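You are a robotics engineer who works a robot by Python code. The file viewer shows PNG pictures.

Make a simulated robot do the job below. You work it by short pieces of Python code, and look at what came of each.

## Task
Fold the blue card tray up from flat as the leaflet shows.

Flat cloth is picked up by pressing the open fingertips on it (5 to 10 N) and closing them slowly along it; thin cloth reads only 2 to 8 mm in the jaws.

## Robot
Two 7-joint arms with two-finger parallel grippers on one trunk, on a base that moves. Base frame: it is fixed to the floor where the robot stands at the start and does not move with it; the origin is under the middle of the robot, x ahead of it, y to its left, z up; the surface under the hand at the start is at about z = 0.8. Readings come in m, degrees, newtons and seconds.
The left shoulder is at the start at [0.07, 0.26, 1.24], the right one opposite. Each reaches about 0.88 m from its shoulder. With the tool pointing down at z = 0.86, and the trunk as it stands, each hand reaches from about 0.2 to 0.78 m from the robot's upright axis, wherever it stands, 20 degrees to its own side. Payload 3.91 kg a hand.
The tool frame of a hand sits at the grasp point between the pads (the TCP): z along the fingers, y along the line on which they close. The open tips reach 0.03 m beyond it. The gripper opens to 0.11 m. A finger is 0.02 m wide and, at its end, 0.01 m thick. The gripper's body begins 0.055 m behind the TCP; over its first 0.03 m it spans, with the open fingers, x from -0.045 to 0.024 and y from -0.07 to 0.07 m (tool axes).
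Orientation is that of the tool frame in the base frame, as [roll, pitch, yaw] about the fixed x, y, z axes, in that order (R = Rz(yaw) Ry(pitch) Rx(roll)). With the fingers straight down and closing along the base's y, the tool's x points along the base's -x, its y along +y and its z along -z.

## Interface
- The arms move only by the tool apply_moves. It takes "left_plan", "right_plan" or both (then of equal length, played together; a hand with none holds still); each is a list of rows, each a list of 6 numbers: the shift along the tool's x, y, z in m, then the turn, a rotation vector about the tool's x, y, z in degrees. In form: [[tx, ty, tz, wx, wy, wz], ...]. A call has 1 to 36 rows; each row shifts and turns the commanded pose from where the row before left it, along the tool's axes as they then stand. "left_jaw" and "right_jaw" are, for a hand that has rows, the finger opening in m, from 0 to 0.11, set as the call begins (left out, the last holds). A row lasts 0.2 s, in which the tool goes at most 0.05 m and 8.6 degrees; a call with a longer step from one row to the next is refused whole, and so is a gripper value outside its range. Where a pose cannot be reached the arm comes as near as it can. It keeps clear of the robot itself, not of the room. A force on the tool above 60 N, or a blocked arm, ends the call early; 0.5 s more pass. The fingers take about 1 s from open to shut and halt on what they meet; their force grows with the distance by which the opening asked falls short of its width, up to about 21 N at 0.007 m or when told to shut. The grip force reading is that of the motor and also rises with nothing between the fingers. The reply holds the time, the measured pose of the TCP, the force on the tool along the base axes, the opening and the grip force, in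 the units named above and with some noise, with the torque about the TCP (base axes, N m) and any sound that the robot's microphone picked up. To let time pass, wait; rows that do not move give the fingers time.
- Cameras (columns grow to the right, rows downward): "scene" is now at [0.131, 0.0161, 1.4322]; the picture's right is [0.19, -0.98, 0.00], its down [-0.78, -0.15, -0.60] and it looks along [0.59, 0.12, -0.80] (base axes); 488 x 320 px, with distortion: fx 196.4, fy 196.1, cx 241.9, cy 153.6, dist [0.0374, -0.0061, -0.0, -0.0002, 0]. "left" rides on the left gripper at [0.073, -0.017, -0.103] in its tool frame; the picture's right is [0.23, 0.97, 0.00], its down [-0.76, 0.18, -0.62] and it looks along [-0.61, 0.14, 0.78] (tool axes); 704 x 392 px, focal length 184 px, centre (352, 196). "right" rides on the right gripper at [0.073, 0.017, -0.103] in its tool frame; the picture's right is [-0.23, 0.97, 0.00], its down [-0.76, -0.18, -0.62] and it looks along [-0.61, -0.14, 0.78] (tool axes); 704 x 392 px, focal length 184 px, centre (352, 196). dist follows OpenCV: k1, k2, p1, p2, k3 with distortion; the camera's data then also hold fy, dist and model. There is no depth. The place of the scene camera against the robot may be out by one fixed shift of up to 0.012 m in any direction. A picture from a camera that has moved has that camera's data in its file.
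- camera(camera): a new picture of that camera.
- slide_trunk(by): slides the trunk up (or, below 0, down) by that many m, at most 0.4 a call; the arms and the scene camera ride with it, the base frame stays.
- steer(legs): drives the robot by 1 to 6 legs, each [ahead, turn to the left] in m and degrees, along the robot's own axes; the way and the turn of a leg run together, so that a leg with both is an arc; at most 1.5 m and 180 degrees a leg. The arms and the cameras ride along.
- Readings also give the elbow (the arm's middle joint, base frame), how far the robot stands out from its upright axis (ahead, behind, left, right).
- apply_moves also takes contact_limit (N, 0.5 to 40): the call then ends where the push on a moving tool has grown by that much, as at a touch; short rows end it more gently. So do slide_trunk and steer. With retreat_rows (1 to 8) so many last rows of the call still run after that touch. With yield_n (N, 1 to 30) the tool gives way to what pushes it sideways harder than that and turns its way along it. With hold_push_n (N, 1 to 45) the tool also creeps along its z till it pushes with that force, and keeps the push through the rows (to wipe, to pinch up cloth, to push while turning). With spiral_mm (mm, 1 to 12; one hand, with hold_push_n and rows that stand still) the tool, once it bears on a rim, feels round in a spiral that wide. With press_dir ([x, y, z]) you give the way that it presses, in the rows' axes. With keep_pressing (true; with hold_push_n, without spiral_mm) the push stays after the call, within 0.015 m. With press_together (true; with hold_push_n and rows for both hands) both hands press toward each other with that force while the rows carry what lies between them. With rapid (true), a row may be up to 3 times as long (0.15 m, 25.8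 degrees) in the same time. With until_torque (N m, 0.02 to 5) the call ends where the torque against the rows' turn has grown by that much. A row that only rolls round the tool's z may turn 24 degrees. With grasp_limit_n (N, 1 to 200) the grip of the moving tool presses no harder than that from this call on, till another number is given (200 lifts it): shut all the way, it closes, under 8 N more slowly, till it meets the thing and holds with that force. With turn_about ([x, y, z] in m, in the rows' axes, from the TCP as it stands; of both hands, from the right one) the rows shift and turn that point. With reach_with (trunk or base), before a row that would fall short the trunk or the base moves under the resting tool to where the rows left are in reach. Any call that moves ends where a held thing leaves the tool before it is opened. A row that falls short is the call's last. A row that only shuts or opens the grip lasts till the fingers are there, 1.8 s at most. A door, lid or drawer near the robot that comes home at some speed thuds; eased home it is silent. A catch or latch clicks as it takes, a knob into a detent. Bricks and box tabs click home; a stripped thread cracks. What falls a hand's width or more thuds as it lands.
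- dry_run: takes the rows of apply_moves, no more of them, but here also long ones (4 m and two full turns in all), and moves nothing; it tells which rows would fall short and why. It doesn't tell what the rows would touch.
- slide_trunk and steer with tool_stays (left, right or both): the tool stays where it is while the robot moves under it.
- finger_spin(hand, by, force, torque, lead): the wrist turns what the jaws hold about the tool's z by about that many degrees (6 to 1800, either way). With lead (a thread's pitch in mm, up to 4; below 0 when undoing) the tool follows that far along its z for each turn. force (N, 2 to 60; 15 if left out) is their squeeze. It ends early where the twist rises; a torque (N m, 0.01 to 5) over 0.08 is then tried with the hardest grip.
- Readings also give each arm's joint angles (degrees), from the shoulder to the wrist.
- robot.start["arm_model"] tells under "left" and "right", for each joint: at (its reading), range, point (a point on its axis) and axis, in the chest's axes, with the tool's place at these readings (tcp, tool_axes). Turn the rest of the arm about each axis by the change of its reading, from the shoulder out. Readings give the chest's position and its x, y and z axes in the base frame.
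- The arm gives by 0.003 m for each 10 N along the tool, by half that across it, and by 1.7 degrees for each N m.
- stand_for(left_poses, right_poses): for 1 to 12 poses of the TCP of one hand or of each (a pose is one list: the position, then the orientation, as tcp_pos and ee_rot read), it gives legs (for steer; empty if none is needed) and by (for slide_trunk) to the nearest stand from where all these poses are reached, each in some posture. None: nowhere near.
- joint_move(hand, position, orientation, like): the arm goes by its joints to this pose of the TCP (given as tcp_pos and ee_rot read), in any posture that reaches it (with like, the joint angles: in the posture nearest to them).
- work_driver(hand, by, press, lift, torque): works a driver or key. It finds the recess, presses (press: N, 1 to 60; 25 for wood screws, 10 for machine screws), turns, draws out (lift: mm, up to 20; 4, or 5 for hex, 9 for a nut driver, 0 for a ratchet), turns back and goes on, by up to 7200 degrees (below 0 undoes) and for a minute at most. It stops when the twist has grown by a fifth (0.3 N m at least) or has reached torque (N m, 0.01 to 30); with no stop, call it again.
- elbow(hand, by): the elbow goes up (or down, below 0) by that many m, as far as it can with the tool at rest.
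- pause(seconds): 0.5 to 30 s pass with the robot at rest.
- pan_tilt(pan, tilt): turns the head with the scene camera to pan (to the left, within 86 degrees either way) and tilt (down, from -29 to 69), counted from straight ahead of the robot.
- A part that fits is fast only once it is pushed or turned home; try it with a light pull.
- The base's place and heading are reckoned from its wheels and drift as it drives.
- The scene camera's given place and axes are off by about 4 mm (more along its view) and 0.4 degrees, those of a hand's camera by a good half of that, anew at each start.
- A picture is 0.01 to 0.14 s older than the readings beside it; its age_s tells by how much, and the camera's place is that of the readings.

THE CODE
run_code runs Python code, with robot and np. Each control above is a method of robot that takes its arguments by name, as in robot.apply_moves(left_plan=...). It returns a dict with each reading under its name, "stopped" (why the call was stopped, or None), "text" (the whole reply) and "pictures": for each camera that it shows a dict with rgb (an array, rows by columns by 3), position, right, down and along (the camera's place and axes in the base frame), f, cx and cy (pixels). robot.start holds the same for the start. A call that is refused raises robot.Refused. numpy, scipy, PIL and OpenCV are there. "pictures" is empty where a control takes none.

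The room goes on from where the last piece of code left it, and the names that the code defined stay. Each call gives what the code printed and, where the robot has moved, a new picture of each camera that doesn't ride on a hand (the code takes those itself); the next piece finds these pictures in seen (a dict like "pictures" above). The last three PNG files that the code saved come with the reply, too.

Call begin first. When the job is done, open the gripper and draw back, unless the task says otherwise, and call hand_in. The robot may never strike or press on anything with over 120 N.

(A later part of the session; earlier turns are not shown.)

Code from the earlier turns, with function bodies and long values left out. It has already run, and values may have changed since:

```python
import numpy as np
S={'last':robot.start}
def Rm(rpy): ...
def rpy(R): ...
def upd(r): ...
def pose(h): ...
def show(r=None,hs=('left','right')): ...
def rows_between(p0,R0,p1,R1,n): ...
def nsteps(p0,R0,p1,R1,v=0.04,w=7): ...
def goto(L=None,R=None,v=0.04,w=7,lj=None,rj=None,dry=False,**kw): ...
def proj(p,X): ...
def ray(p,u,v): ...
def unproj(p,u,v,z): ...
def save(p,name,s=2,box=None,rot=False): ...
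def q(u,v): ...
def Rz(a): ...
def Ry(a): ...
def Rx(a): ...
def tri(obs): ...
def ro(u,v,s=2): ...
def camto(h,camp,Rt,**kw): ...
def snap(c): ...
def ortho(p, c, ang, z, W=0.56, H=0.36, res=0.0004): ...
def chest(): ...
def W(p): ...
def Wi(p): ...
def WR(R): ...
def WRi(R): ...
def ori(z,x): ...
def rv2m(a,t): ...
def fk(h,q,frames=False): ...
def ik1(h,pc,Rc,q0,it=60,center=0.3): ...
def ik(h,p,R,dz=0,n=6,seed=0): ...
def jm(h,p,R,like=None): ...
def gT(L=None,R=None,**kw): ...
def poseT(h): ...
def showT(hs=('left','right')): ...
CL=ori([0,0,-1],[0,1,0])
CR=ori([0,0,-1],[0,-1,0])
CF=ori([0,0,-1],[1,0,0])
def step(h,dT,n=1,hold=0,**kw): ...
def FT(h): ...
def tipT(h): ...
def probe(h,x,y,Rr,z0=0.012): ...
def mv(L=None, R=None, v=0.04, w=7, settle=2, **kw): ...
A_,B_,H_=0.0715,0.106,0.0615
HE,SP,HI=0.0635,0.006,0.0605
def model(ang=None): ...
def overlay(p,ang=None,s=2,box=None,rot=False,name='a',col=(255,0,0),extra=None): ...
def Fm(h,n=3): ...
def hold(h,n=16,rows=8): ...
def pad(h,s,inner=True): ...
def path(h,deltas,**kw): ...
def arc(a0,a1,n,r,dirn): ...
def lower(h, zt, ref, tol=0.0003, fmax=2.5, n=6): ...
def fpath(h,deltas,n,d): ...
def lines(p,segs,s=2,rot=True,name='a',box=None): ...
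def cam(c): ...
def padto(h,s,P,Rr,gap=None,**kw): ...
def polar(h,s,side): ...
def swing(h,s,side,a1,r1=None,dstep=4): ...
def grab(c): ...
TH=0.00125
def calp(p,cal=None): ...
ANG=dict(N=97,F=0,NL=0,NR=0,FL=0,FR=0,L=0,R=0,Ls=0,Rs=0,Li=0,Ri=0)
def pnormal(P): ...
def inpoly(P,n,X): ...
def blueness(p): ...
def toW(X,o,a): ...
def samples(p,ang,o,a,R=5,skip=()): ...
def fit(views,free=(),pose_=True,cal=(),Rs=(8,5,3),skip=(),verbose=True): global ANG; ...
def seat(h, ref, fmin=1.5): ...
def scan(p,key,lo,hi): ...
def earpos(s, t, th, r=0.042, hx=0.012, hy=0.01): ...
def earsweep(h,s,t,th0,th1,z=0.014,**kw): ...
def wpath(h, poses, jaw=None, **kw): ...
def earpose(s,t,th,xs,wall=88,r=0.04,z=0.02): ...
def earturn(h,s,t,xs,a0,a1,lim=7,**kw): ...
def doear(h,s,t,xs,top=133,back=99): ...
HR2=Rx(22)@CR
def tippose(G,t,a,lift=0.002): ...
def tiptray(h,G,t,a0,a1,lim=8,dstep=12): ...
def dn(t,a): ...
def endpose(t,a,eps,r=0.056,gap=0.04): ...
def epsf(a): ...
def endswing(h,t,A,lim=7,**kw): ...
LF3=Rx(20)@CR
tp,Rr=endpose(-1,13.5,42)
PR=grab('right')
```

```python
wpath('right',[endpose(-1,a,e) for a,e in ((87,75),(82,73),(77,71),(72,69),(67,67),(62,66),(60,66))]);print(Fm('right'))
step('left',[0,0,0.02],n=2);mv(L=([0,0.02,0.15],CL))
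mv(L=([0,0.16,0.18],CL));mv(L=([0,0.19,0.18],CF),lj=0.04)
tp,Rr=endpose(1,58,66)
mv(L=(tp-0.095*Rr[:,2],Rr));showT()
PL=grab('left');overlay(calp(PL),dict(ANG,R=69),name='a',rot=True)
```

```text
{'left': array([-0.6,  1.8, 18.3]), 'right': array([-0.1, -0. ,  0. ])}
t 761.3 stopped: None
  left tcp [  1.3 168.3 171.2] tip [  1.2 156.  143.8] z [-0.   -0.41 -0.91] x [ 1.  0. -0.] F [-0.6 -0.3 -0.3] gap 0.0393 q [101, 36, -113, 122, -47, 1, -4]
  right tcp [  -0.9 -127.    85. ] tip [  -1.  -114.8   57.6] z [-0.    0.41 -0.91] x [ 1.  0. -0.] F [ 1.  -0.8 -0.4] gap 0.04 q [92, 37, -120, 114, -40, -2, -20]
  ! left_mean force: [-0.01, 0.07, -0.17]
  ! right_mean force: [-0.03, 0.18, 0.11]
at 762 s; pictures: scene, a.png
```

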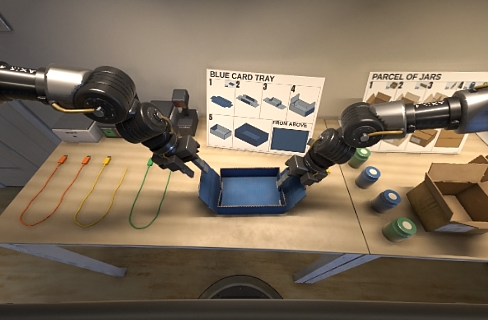

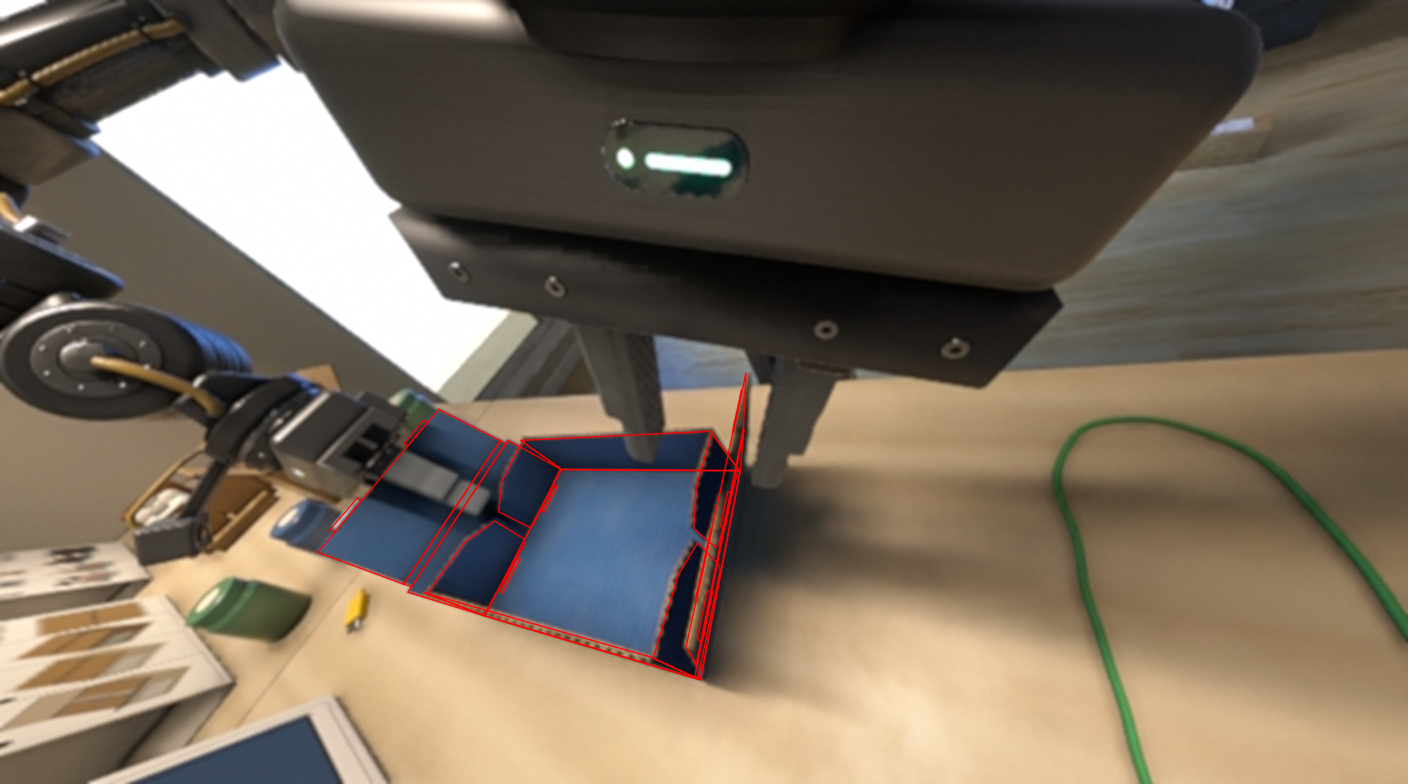

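```python
def wpath2(PLs,PRs,**kw):
    pl={'left':[],'right':[]};cur={h:poseT(h) for h in pl}
    for a,b in zip(PLs,PRs):
        tg={'left':(np.array(a[0])-0.03*a[1][:,2],a[1]),'right':(np.array(b[0])-0.03*b[1][:,2],b[1])}
        n=max(nsteps(*cur[h],*tg[h],0.045,8.3) for h in pl)
        for h in pl: pl[h]+=rows_between(*cur[h],*tg[h],n);cur[h]=tg[h]
    r=upd(robot.apply_moves(left_plan=pl['left'],right_plan=pl['right'],**kw))
    for l in r['text'].split('\n'):
        if any(w_ in l.lower() for w_ in ['sound','click','thud','short','heard']): print('  !!',l)
    return r
mv(L=(tp,Rr),v=0.015);print(Fm('left'))
for A in ((62,66,70,74),(78,81,84),(86,87.5),(89,)):
    ee=lambda a:np.interp(a,[60,90],[66,76])
    wpath2([endpose(1,a,ee(a)) for a in A],[endpose(-1,a,ee(a)) for a in A]);f=Fm('left');print(A[-1],f)
    if abs(f['left'][1])>3:break
ps=grab('scene');save(ps,'a',6,(150,120,340,240))
upd(robot.pause(seconds=4));print(Fm('left'))
PR=grab('right');overlay(calp(PR),dict(ANG,R=90,L=90),name='b',rot=True)
```

```text
{'left': array([-0. , -0.2, -0.1]), 'right': array([ 0.2, -0.2, -0.1])}
74 {'left': array([ 0.4,  0.6, -0.1]), 'right': array([-0.1, -0.7, -0.1])}
84 {'left': array([ 0.1,  1. , -0.3]), 'right': array([ 0.2, -0.9,  0.2])}
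87.5 {'left': array([ 0.2,  3.9, -0.2]), 'right': array([ 0.1, -4.1,  0.2])}
{'left': array([0. , 4.2, 0.1]), 'right': array([-0.5, -4.2,  0. ])}
at 777 s; pictures: scene, a.png, b.png
```

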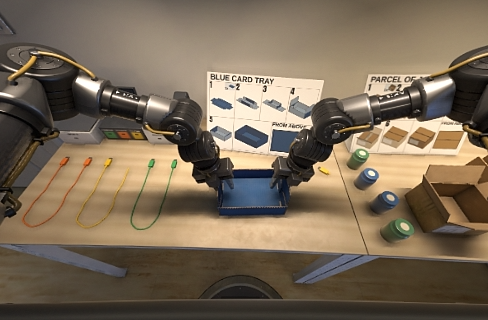

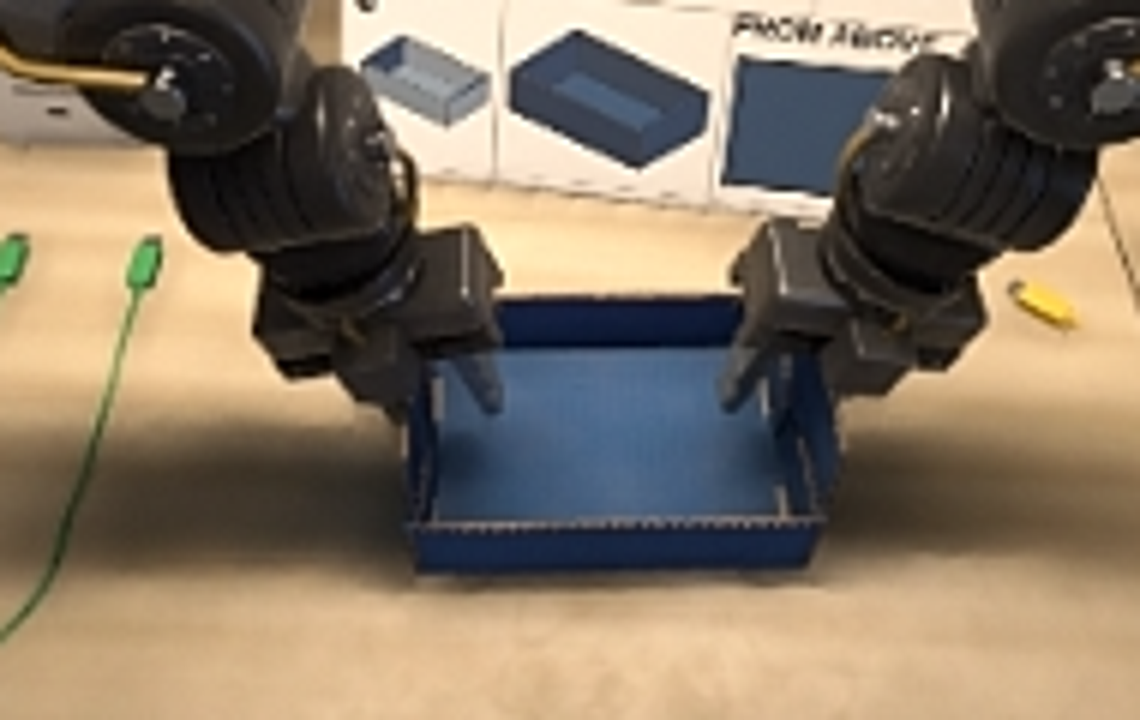

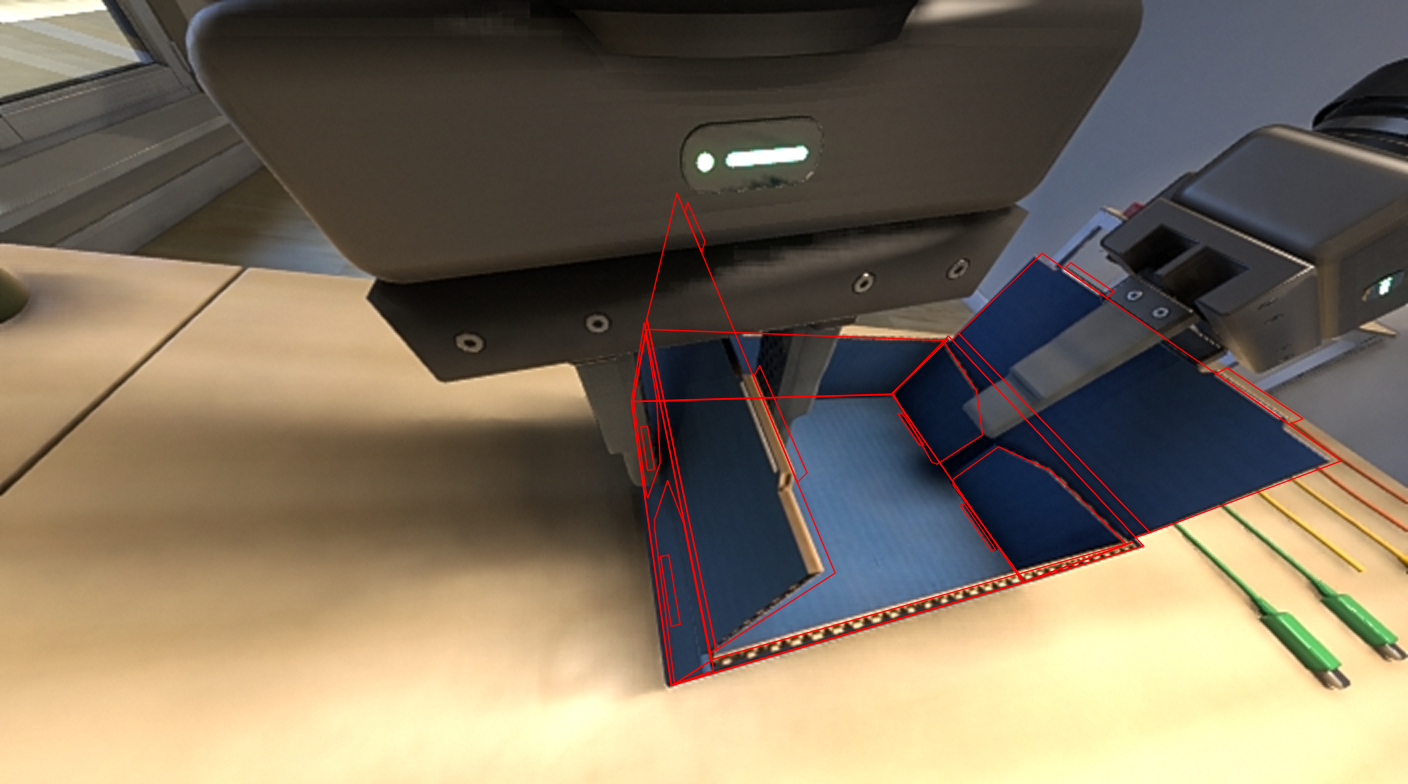

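```python
A=(84,80,75,70,65,60)
wpath2([endpose(1,a,ee(a)) for a in A],[endpose(-1,a,ee(a)) for a in A]);print(Fm('left'))
pl,Rl=endpose(1,60,66);pr,Rr_=endpose(-1,60,66)
mv(L=(pl-0.10*Rl[:,2],Rl),R=(pr-0.10*Rr_[:,2],Rr_),v=0.02)
mv(L=([0,0.26,0.18],CF),R=([0,-0.12,0.17],CF))
mv(R=([0.0,-0.04,0.15],CR),rj=0.11);Va=grab('right')
mv(R=([-0.035,0.0,0.15],CF));Vb=grab('right')
mv(R=([0.0,-0.22,0.17],CR));mv(L=([0.0,0.04,0.15],CL),lj=0.11);Vc=grab('left');ps=grab('scene')
ANG.update(L=69,R=69,Li=1,Ri=2)
fit([Va,Vb,Vc],free=('N','F','L','R','Li','Ri','NL','NR','FL','FR'))
overlay(calp(Va),ANG,name='a',rot=True);overlay(calp(Vb),ANG,name='b',rot=True)
```

```text
{'left': array([-0.2, -0.2, -0.1]), 'right': array([-0. , -0.1,  0. ])}
pose [0.6136 0.0196 0.8   ] -8.65 {'N': (91.1, 78), 'F': (91.6, 62), 'L': (68.3, 39), 'R': (66.6, 57), 'Li': (1.6, 42), 'Ri': (5.9, 32), 'NL': (98.9, 24), 'NR': (92.9, 27), 'FL': (93.7, 31), 'FR': (94.8, 19)} n [166, 186, 123] med 0.58 mean 0.05
at 800 s; pictures: scene, a.png, b.png
```

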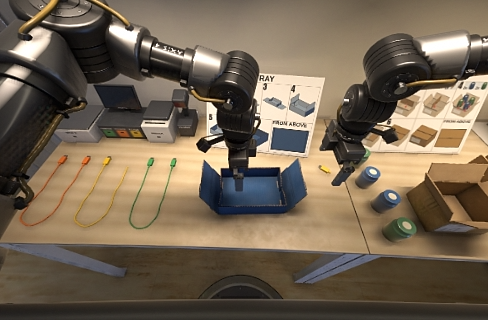

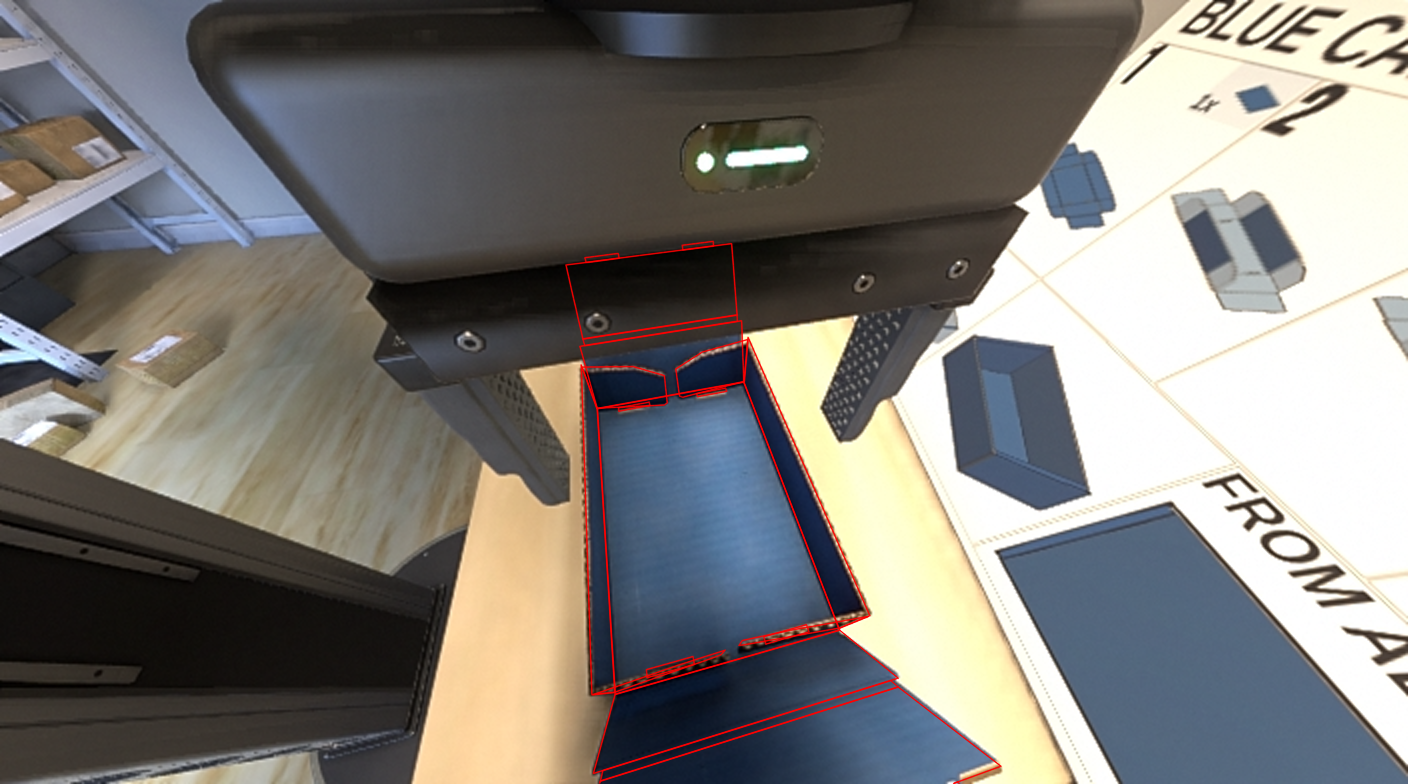

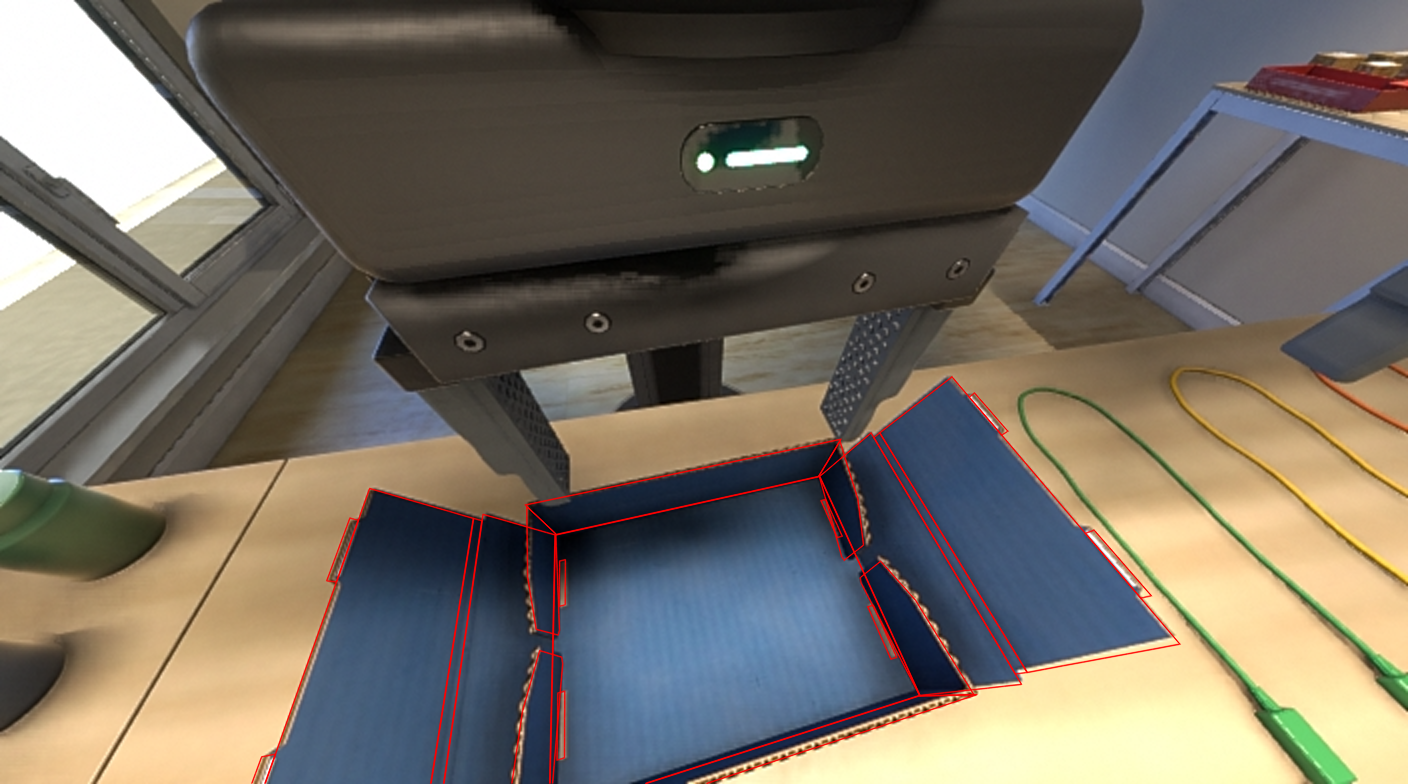

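```python
def Qpose(t,Q,eps,gap):
    d,n=dn(t,eps);return np.array(Q)-gap/2*n,ori(-d,[1,0,0])
def flapQ(t,wall,beta,eps,r=0.04):
    # inner pad edge that holds the end wall at `wall` and the flap at beta beyond it
    o1=np.array([0,t*B_,TH])+HE*dn(t,wall)[0];o2=o1+SP*dn(t,wall+min(beta/2,90))[0]
    u,m=dn(t,wall+beta);n=dn(t,eps)[1]
    C=o2+r*u-0.00125*m
    return C-0.01*n if n@m>0 else C
def Qnow(h,t):
    p_,R_=poseT(h);g=S['last'][h+'_finger_gap'];n=R_[:,1]*np.sign(-t*R_[1,1]);c=p_+0.03*R_[:,2]
    return np.round((c+g/2*n)*1000,1),np.round((c-g/2*n)*1000,1)
mv(L=([0.0,0.03,0.15],CL),lj=0.09);mv(L=([0.0,0.03,0.012],CL),v=0.02)
hold('left',20,rows=10);print(Fm('left'),tipT('left')*1000)
EPS=73;GP=0.052
tp,Rr=Qpose(-1,flapQ(-1,58,0,EPS),EPS,GP)
mv(R=([0,-0.24,0.18],CF),rj=GP);mv(R=(tp+[0,-0.015,0.05],Rr));mv(R=(tp,Rr),v=0.015);showT()
PR=grab('right');overlay(calp(PR),ANG,name='a',rot=True)
def flapgo(h,t,seq,lim=8,per=3):
    for i in range(0,len(seq),per):
        r=wpath(h,[Qpose(t,flapQ(t,w_,b,EPS),EPS,GP) for w_,b in seq[i:i+per]]);f=Fm(h,3)
        print(seq[i:i+per][-1],r['stopped'],Qnow(h,t),f)
        if np.linalg.norm(f[h])>lim or r['stopped']: return False
    return True
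ok=flapgo('right',-1,[(62,0),(66,2),(70,4),(74,6),(78,8),(82,10),(85,13),(88,17),(90,22),(90,29),(90,36),(90,43),(90,50),(90,57),(90,64)])
PR=grab('right');overlay(calp(PR),dict(ANG,R=90,Rs=32,Ri=32),name='b',rot=True)
```

```text
{'left': array([ 1.6,  2.4, 18.6]), 'right': array([ 0.2,  0.6, -0.3])} [ 2.2737 30.0312  3.3005]
t 813.6 stopped: None
  left tcp [ 2.1 29.8 33.3] tip [ 2.2 29.9  3.3] z [ 0.    0.01 -1.  ] x [0.   1.   0.01] F [ 2.4  2.5 17.9] gap 0.0895 q [86, -5, -118, 88, -62, -3, 95]
  right tcp [  -0.5 -208.3  110.5] tip [  -0.6 -199.7   81.8] z [-0.    0.29 -0.96] x [ 1.   -0.   -0.01] F [ 0.9 -0.3 -1.2] gap 0.0522 q [96, 45, -120, 115, -50, 1, -24]
  ! left_mean force: [1.82, 2.38, 18.17]
  ! right_mean force: [0.56, -0.21, -0.03]
(70, 4) None (array([   1.3, -151.2,  102.7]), array([   1.4, -201.1,   87.2])) {'left': array([ 1.8,  2.1, 18.1]), 'right': array([0.1, 0.1, 0.2])}
(82, 10) None (array([  -0.6, -123.7,  108.1]), array([  -0.7, -173.6,   92.8])) {'left': array([ 0.5,  2.5, 17.6]), 'right': array([-0.4, -0.3, -0.5])}
(90, 22) None (array([  -0.4, -102.5,  103.1]), array([  -0.4, -151.7,   88.6])) {'left': array([ 0.5,  3.3, 17.7]), 'right': array([-0.4, -2.8, -1.2])}
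(90, 43) None (array([ -0.6, -87.7,  98.6]), array([  -0.4, -136.9,   83.3])) {'left': array([ 0.8,  2.5, 17.4]), 'right': array([-1. , -3.2,  0.6])}
(90, 64) None (array([  0. , -77.7,  86.8]), array([   0.1, -126.8,   71.5])) {'left': array([ 0.6,  2.8, 17.6]), 'right': array([-0.6, -2.3,  1. ])}
at 823 s; pictures: scene, a.png, b.png
```

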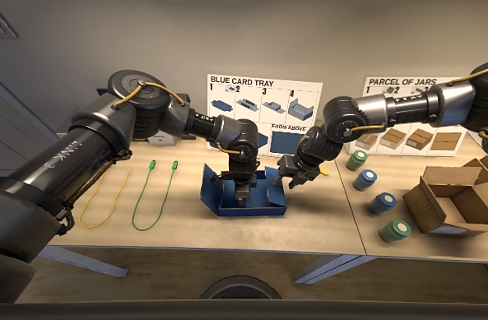

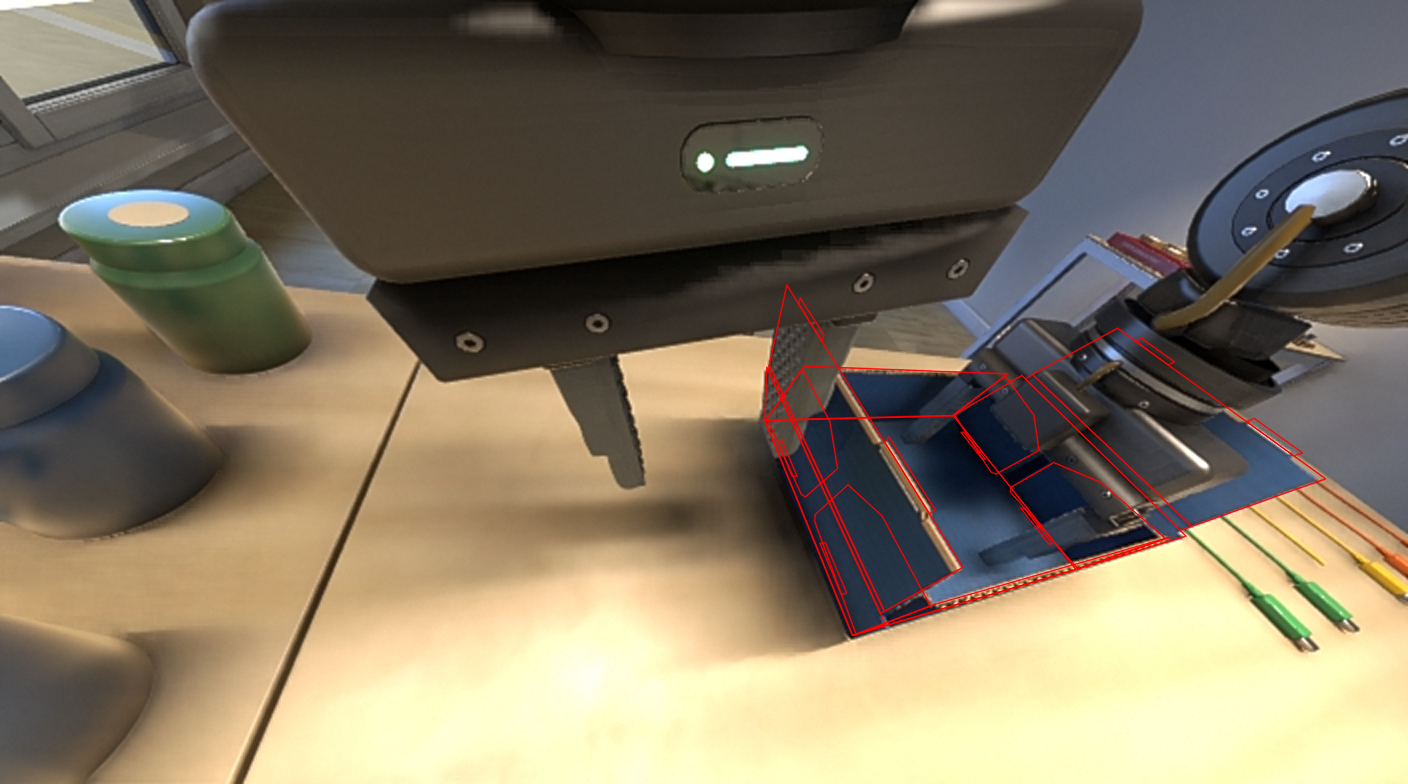

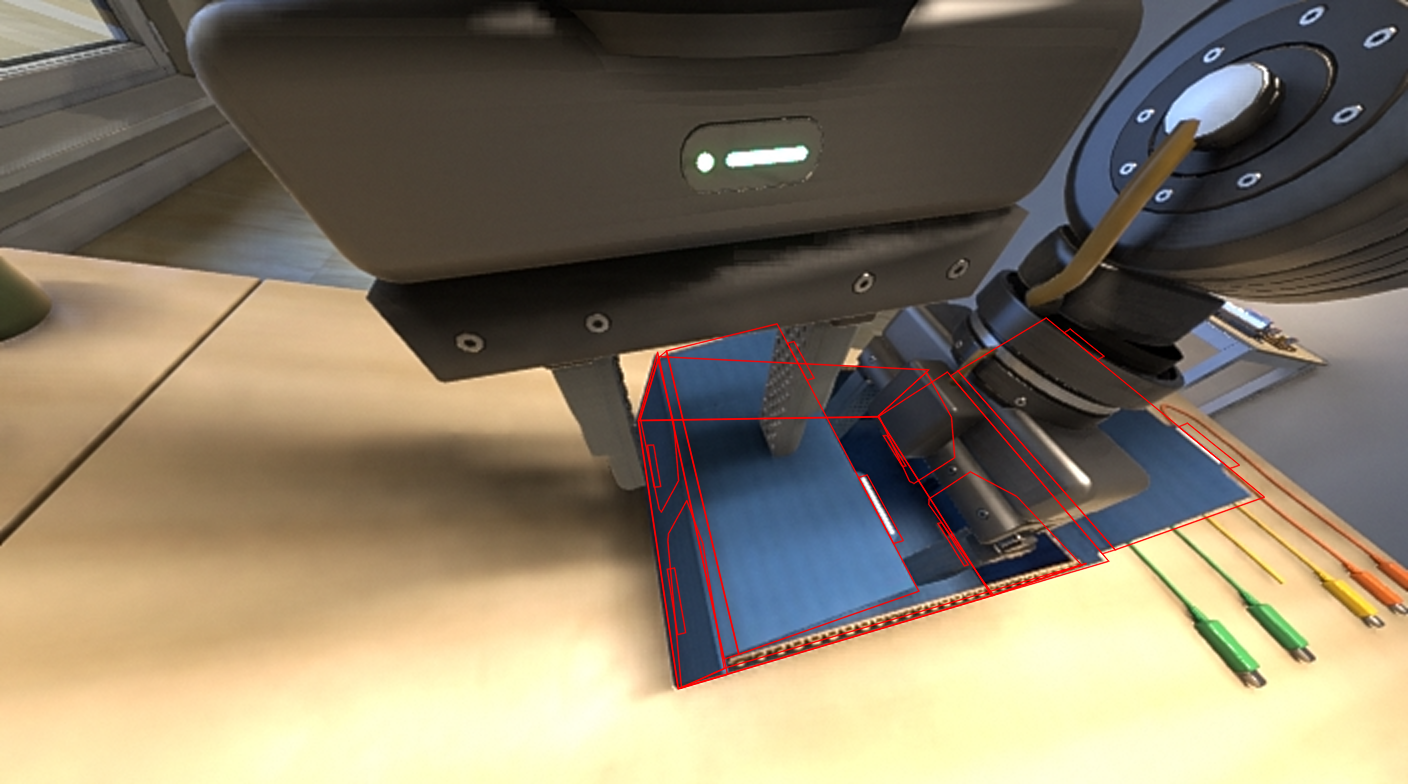

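```python
ok=flapgo('right',-1,[(90,70),(90,76),(90,82),(90,88),(90,94),(90,100),(90,106),(90,112)],per=2,lim=7)
PR=grab('right');overlay(calp(PR),dict(ANG,R=90,Rs=56,Ri=56),name='a',rot=True);save(PR,'b',5,(230,30,430,240),rot=True)
```

```text
(90, 76) None (array([ -1. , -62.9,  80.5]), array([  -1.1, -112.7,   65.3])) {'left': array([ 0.6,  2.8, 17.6]), 'right': array([ 0.4, -1.3,  1.5])}
(90, 88) None (array([  0.3, -61. ,  72.3]), array([   0.4, -111.1,   57. ])) {'left': array([ 1.2,  2.1, 17.1]), 'right': array([-1.3,  0.5,  2.1])}
(90, 100) None (array([  0.6, -62.1,  61.6]), array([   0.6, -112.4,   46.2])) {'left': array([ 0.5,  2. , 17.6]), 'right': array([1.5, 1. , 2.1])}
(90, 112) None (array([ -0.8, -62.8,  55.1]), array([  -0.8, -112.4,   39.9])) {'left': array([ 1. ,  2. , 17.9]), 'right': array([0.2, 0.5, 1.4])}
at 830 s; pictures: scene, a.png, b.png
```

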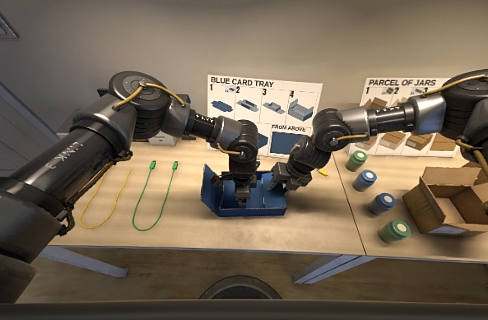

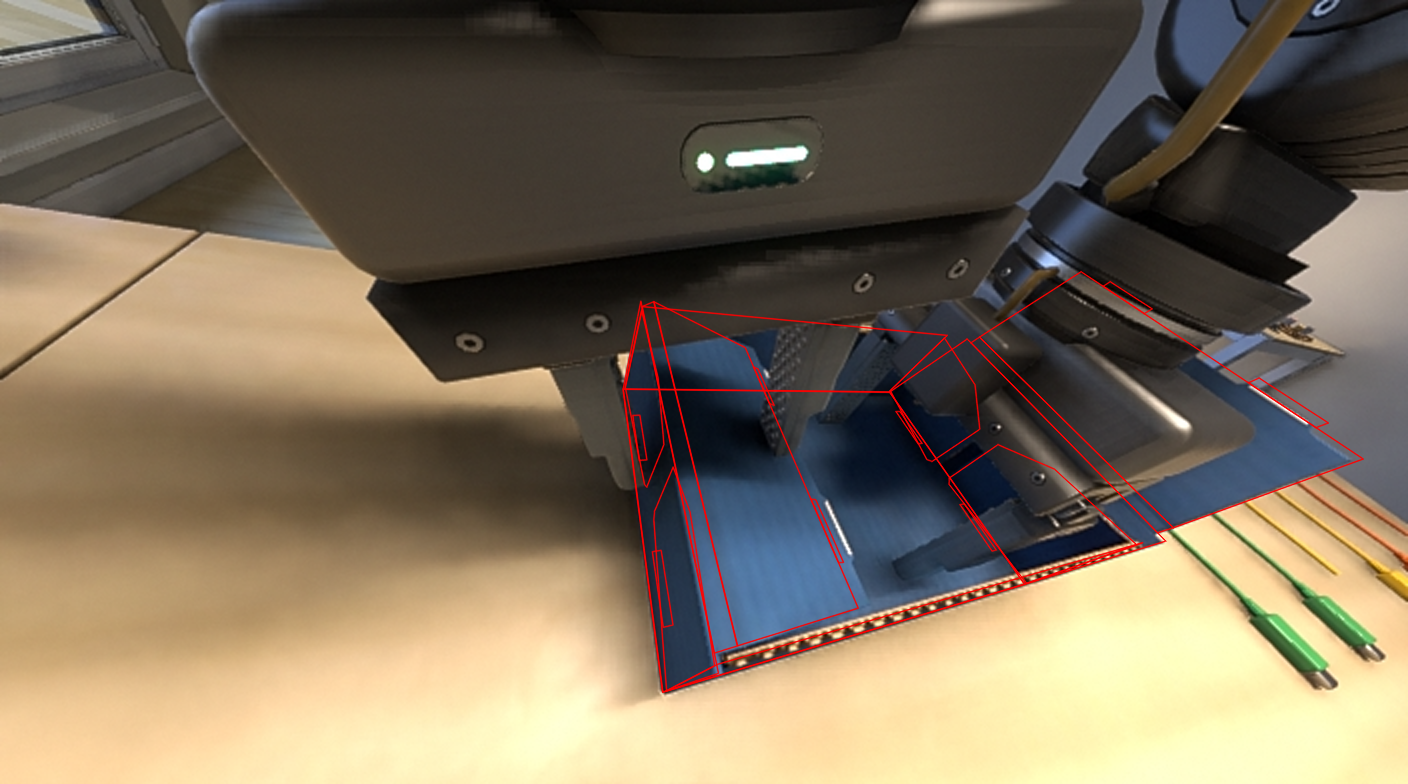

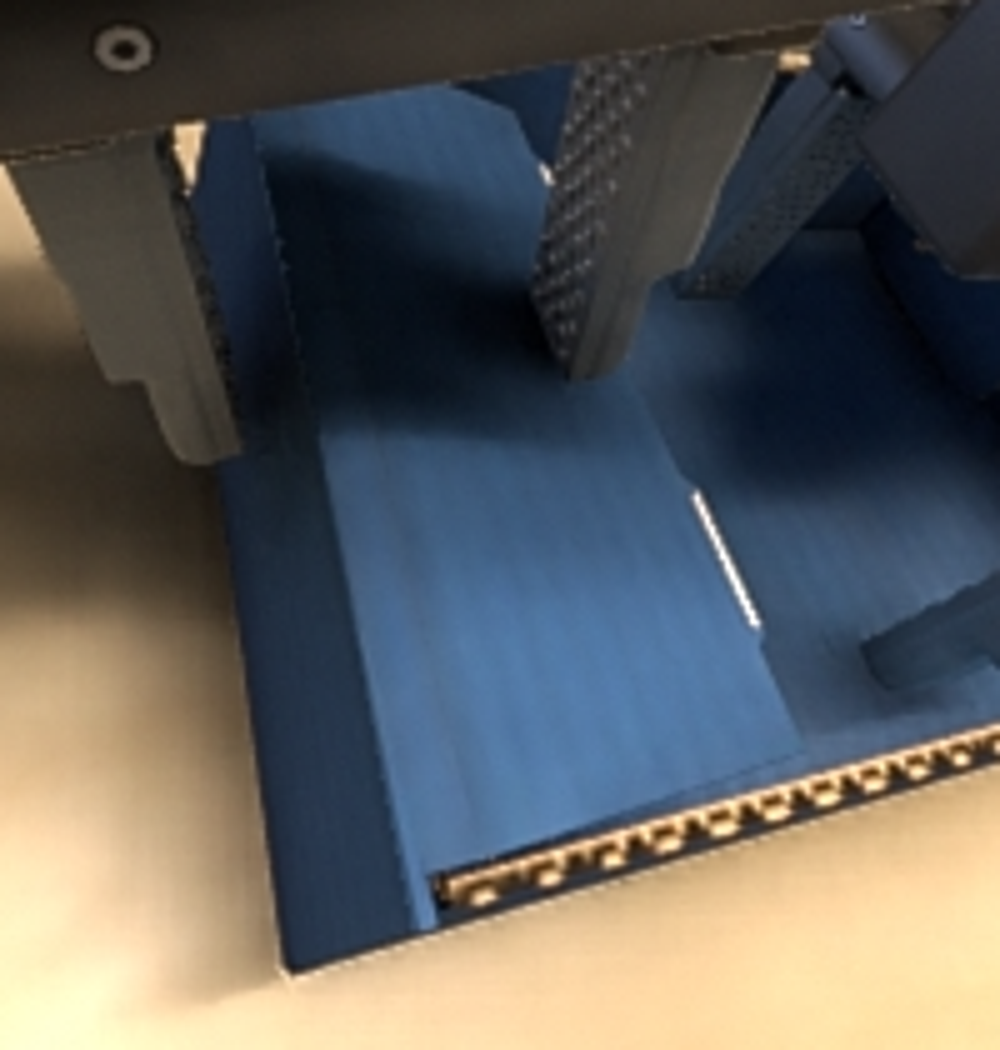

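```python
def closein(h,t,steps,lim=8):
    for g,eps,oy in steps:
        n=dn(t,eps)[1];Qy=oy-g*abs(n[1]);dy=(oy-0.009)-Qy
        Q=np.array([0,t*Qy,0.0648-np.sqrt(max(0.042**2-dy**2,1e-6))])
        r=wpath(h,[Qpose(t,Q,eps,g)]*2)
        r=upd(robot.apply_moves(**{h+'_plan':[[0]*6]*2,h+'_jaw':g}));snd=[l for l in r['text'].split('\n') if any(w_ in l.lower() for w_ in ['sound','click','heard'])]
        f=Fm(h,2);print(g,Qnow(h,t),f,S['last'][h+'_finger_gap'],S['last'][h+'_grasp_force'],snd)
        if np.linalg.norm(f[h])>lim: return False
    return True
ok=closein('right',-1,[(0.048,73,0.110),(0.044,73,0.110),(0.040,73,0.110),(0.036,74,0.110),(0.032,76,0.110),(0.028,78,0.110),(0.024,80,0.1095)])
PR=grab('right');overlay(calp(PR),dict(ANG,R=89,Rs=88,Ri=70),name='a',rot=True);save(PR,'b',5,(230,30,430,240),rot=True)
```

```text
0.048 (array([  0.4, -64.2,  44.8]), array([   0.2, -110.7,   30.5])) {'left': array([ 1.3,  1.6, 17.7]), 'right': array([-0.8,  0.3,  1.4])} 0.0486 2.0 []
0.044 (array([ -1.2, -67.5,  39.1]), array([  -1.2, -110.2,   26. ])) {'left': array([ 1.1,  1.6, 17.2]), 'right': array([-0.6,  1.8,  1.1])} 0.0447 1.4 []
0.04 (array([  2. , -72.1,  34.8]), array([   2.1, -111. ,   23.1])) {'left': array([ 1.5,  1.5, 17.5]), 'right': array([-0.7,  2. ,  0.8])} 0.0406 2.4 []
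0.036 (array([ -1. , -73.8,  31.4]), array([  -1.2, -110.7,   20.8])) {'left': array([ 1.3,  1.4, 17.6]), 'right': array([-0.7,  0.5,  1.5])} 0.0384 0.6 []
0.032 (array([  1.2, -79. ,  29.6]), array([   1.2, -110.4,   21.8])) {'left': array([ 0.9,  1.1, 17.8]), 'right': array([-0.3,  1.3,  1.2])} 0.0323 2.0 []
0.028 (array([  0.7, -81.8,  25.8]), array([   0.6, -109.4,   19.9])) {'left': array([ 0.9,  1.6, 17.9]), 'right': array([-0.5,  0.4,  1.4])} 0.0282 0.7 []
0.024 (array([ -1.4, -87.5,  26.2]), array([  -1.4, -111. ,   22. ])) {'left': array([ 1.1,  1.5, 17.9]), 'right': array([-0.2, -0.6,  0.9])} 0.0238 2.4 []
at 848 s; pictures: scene, a.png, b.png
```

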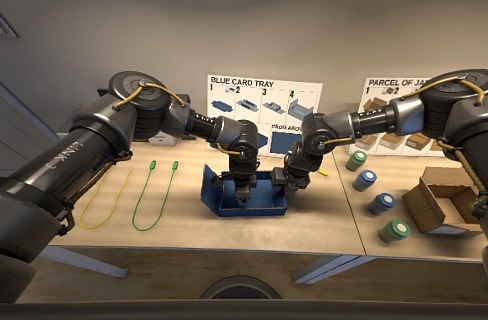

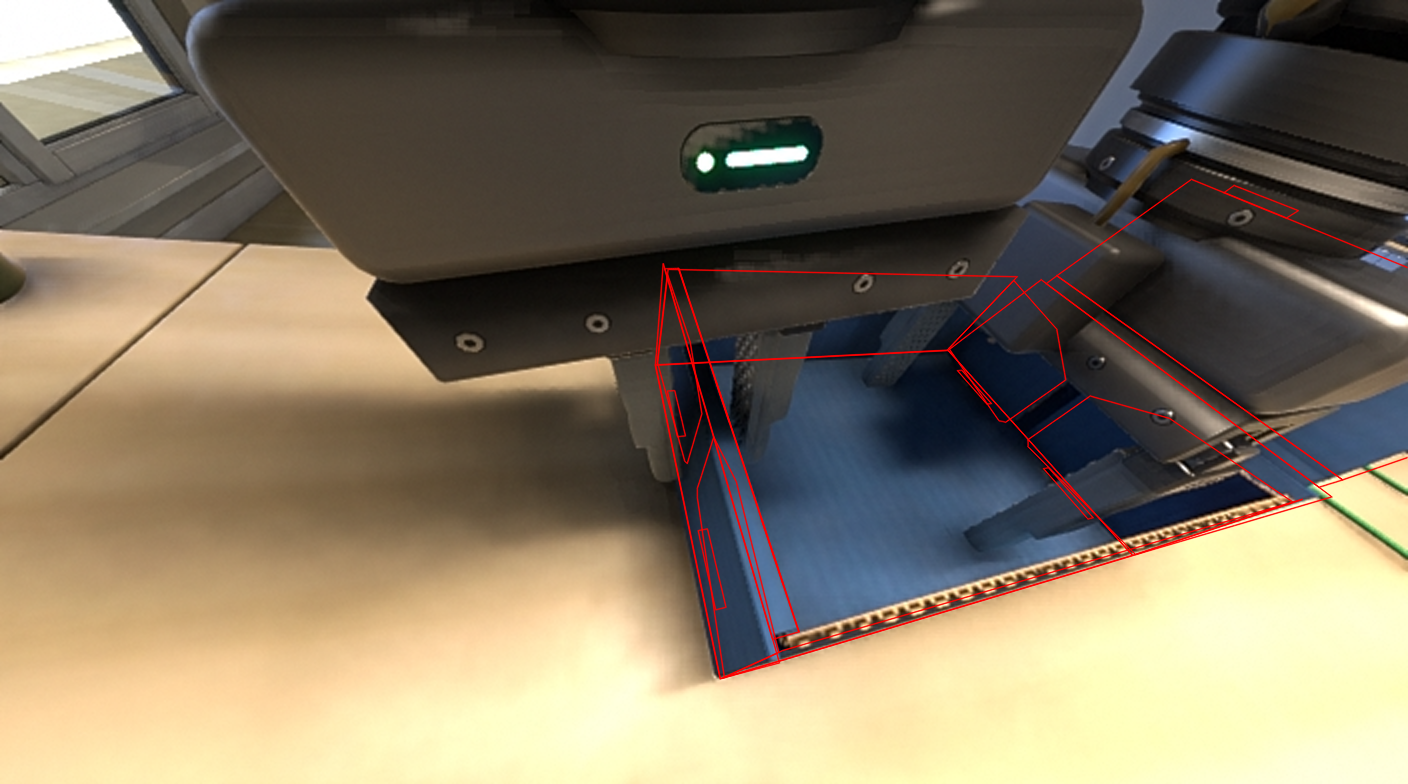

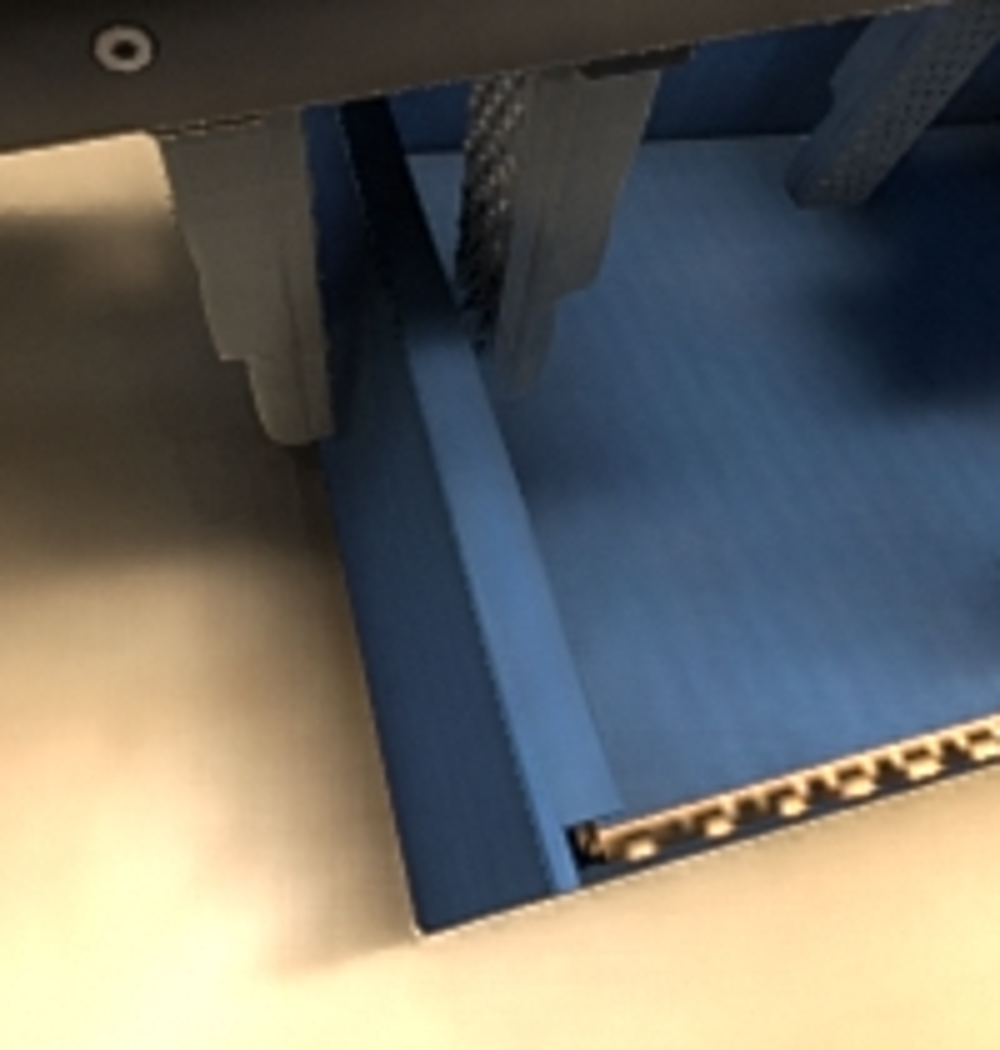

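```python
step('left',[0,0.003,0.03],n=3);mv(L=([0,0.04,0.13],CL));mv(L=([0,0.05,0.13],Rx(-25)@CL),lj=0.11)
print(Fm('right'))
ok=closein('right',-1,[(0.024,85,0.1095),(0.020,88,0.109),(0.016,90,0.109)])
PL=grab('left');save(PL,'a',4,(220,60,480,240),rot=True)
r=upd(robot.apply_moves(right_plan=[[0]*6]*8,right_jaw=0.0,grasp_limit_n=12));print(r['text'])
PL=grab('left');save(PL,'b',4,(220,60,480,240),rot=True)
PR=grab('right');save(PR,'c',5,(230,30,430,240),rot=True)
```

```text
{'left': array([-0.1,  0.2, -0. ]), 'right': array([-0.2, -0.1,  0.1])}
0.024 (array([ -0.8, -85.1,  25.7]), array([  -0.8, -109.3,   23.7])) {'left': array([ 0.2, -0. ,  0.4]), 'right': array([-0.3,  0.3, -0.2])} 0.0243 1.0 []
0.02 (array([  2.3, -86.7,  26.3]), array([   2.2, -108.8,   25.5])) {'left': array([ 0.1, -0.1, -0.3]), 'right': array([ 0.5, -0.1,  0.3])} 0.0221 7.4 []
0.016 (array([  0. , -89.8,  24.7]), array([   0. , -110.9,   24.3])) {'left': array([ 0.1,  0.3, -0.2]), 'right': array([2.2, 1.1, 7.5])} 0.0211 12.4 []
time: 864.4
left_tcp_pos: [0.6226, 0.0843, 0.958]
left_ee_rot: [179.9, 25.5, 81.6]
left_contact_force: [-1.1, 0.0, 0.0]
left_mean force: [-0.04, 0.08, -0.18]
left_moment: [0.0, 0.03, -0.02]
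left_finger_gap: 0.1101
left_grasp_force: 0.0
left_joint angles: [88.9, 21.4, -102.8, 113.4, -52.6, -6.8, 89.8]
left_elbow: [0.6661, 0.4269, 1.2508]
right_tcp_pos: [0.5983, -0.0802, 0.8545]
right_ee_rot: [-178.8, -0.1, -8.6]
right_contact_force: [1.9, 0.5, 7.1]
right_mean force: [1.75, 0.43, 7.13]
right_moment: [0.46, -0.02, -0.08]
right_finger_gap: 0.0211
right_grasp_force: 12.6
right_joint angles: [88.2, 17.1, -119.6, 105.5, -60.1, -9.4, -4.8]
right_elbow: [0.5498, -0.2816, 1.2385]
right joints allow a turn about the tool's z of: [180.0, -170.0]
trunk travel left (down, up): [-0.774, 0.166]
robot x, y, heading: [0.1739, 0.1306, -9.8]
stands out: [0.552, 0.284, 0.436, 0.416]
chest position: [0.1755, 0.133, 1.2638]
chest axes: [[0.9856, -0.1691, 0.0001], [0.1691, 0.9856, -0.0002], [-0.0001, 0.0002, 1.0]]
head pan, tilt: [0.1, 52.0]
at 865 s; pictures: scene, a.png, b.png, c.png
```

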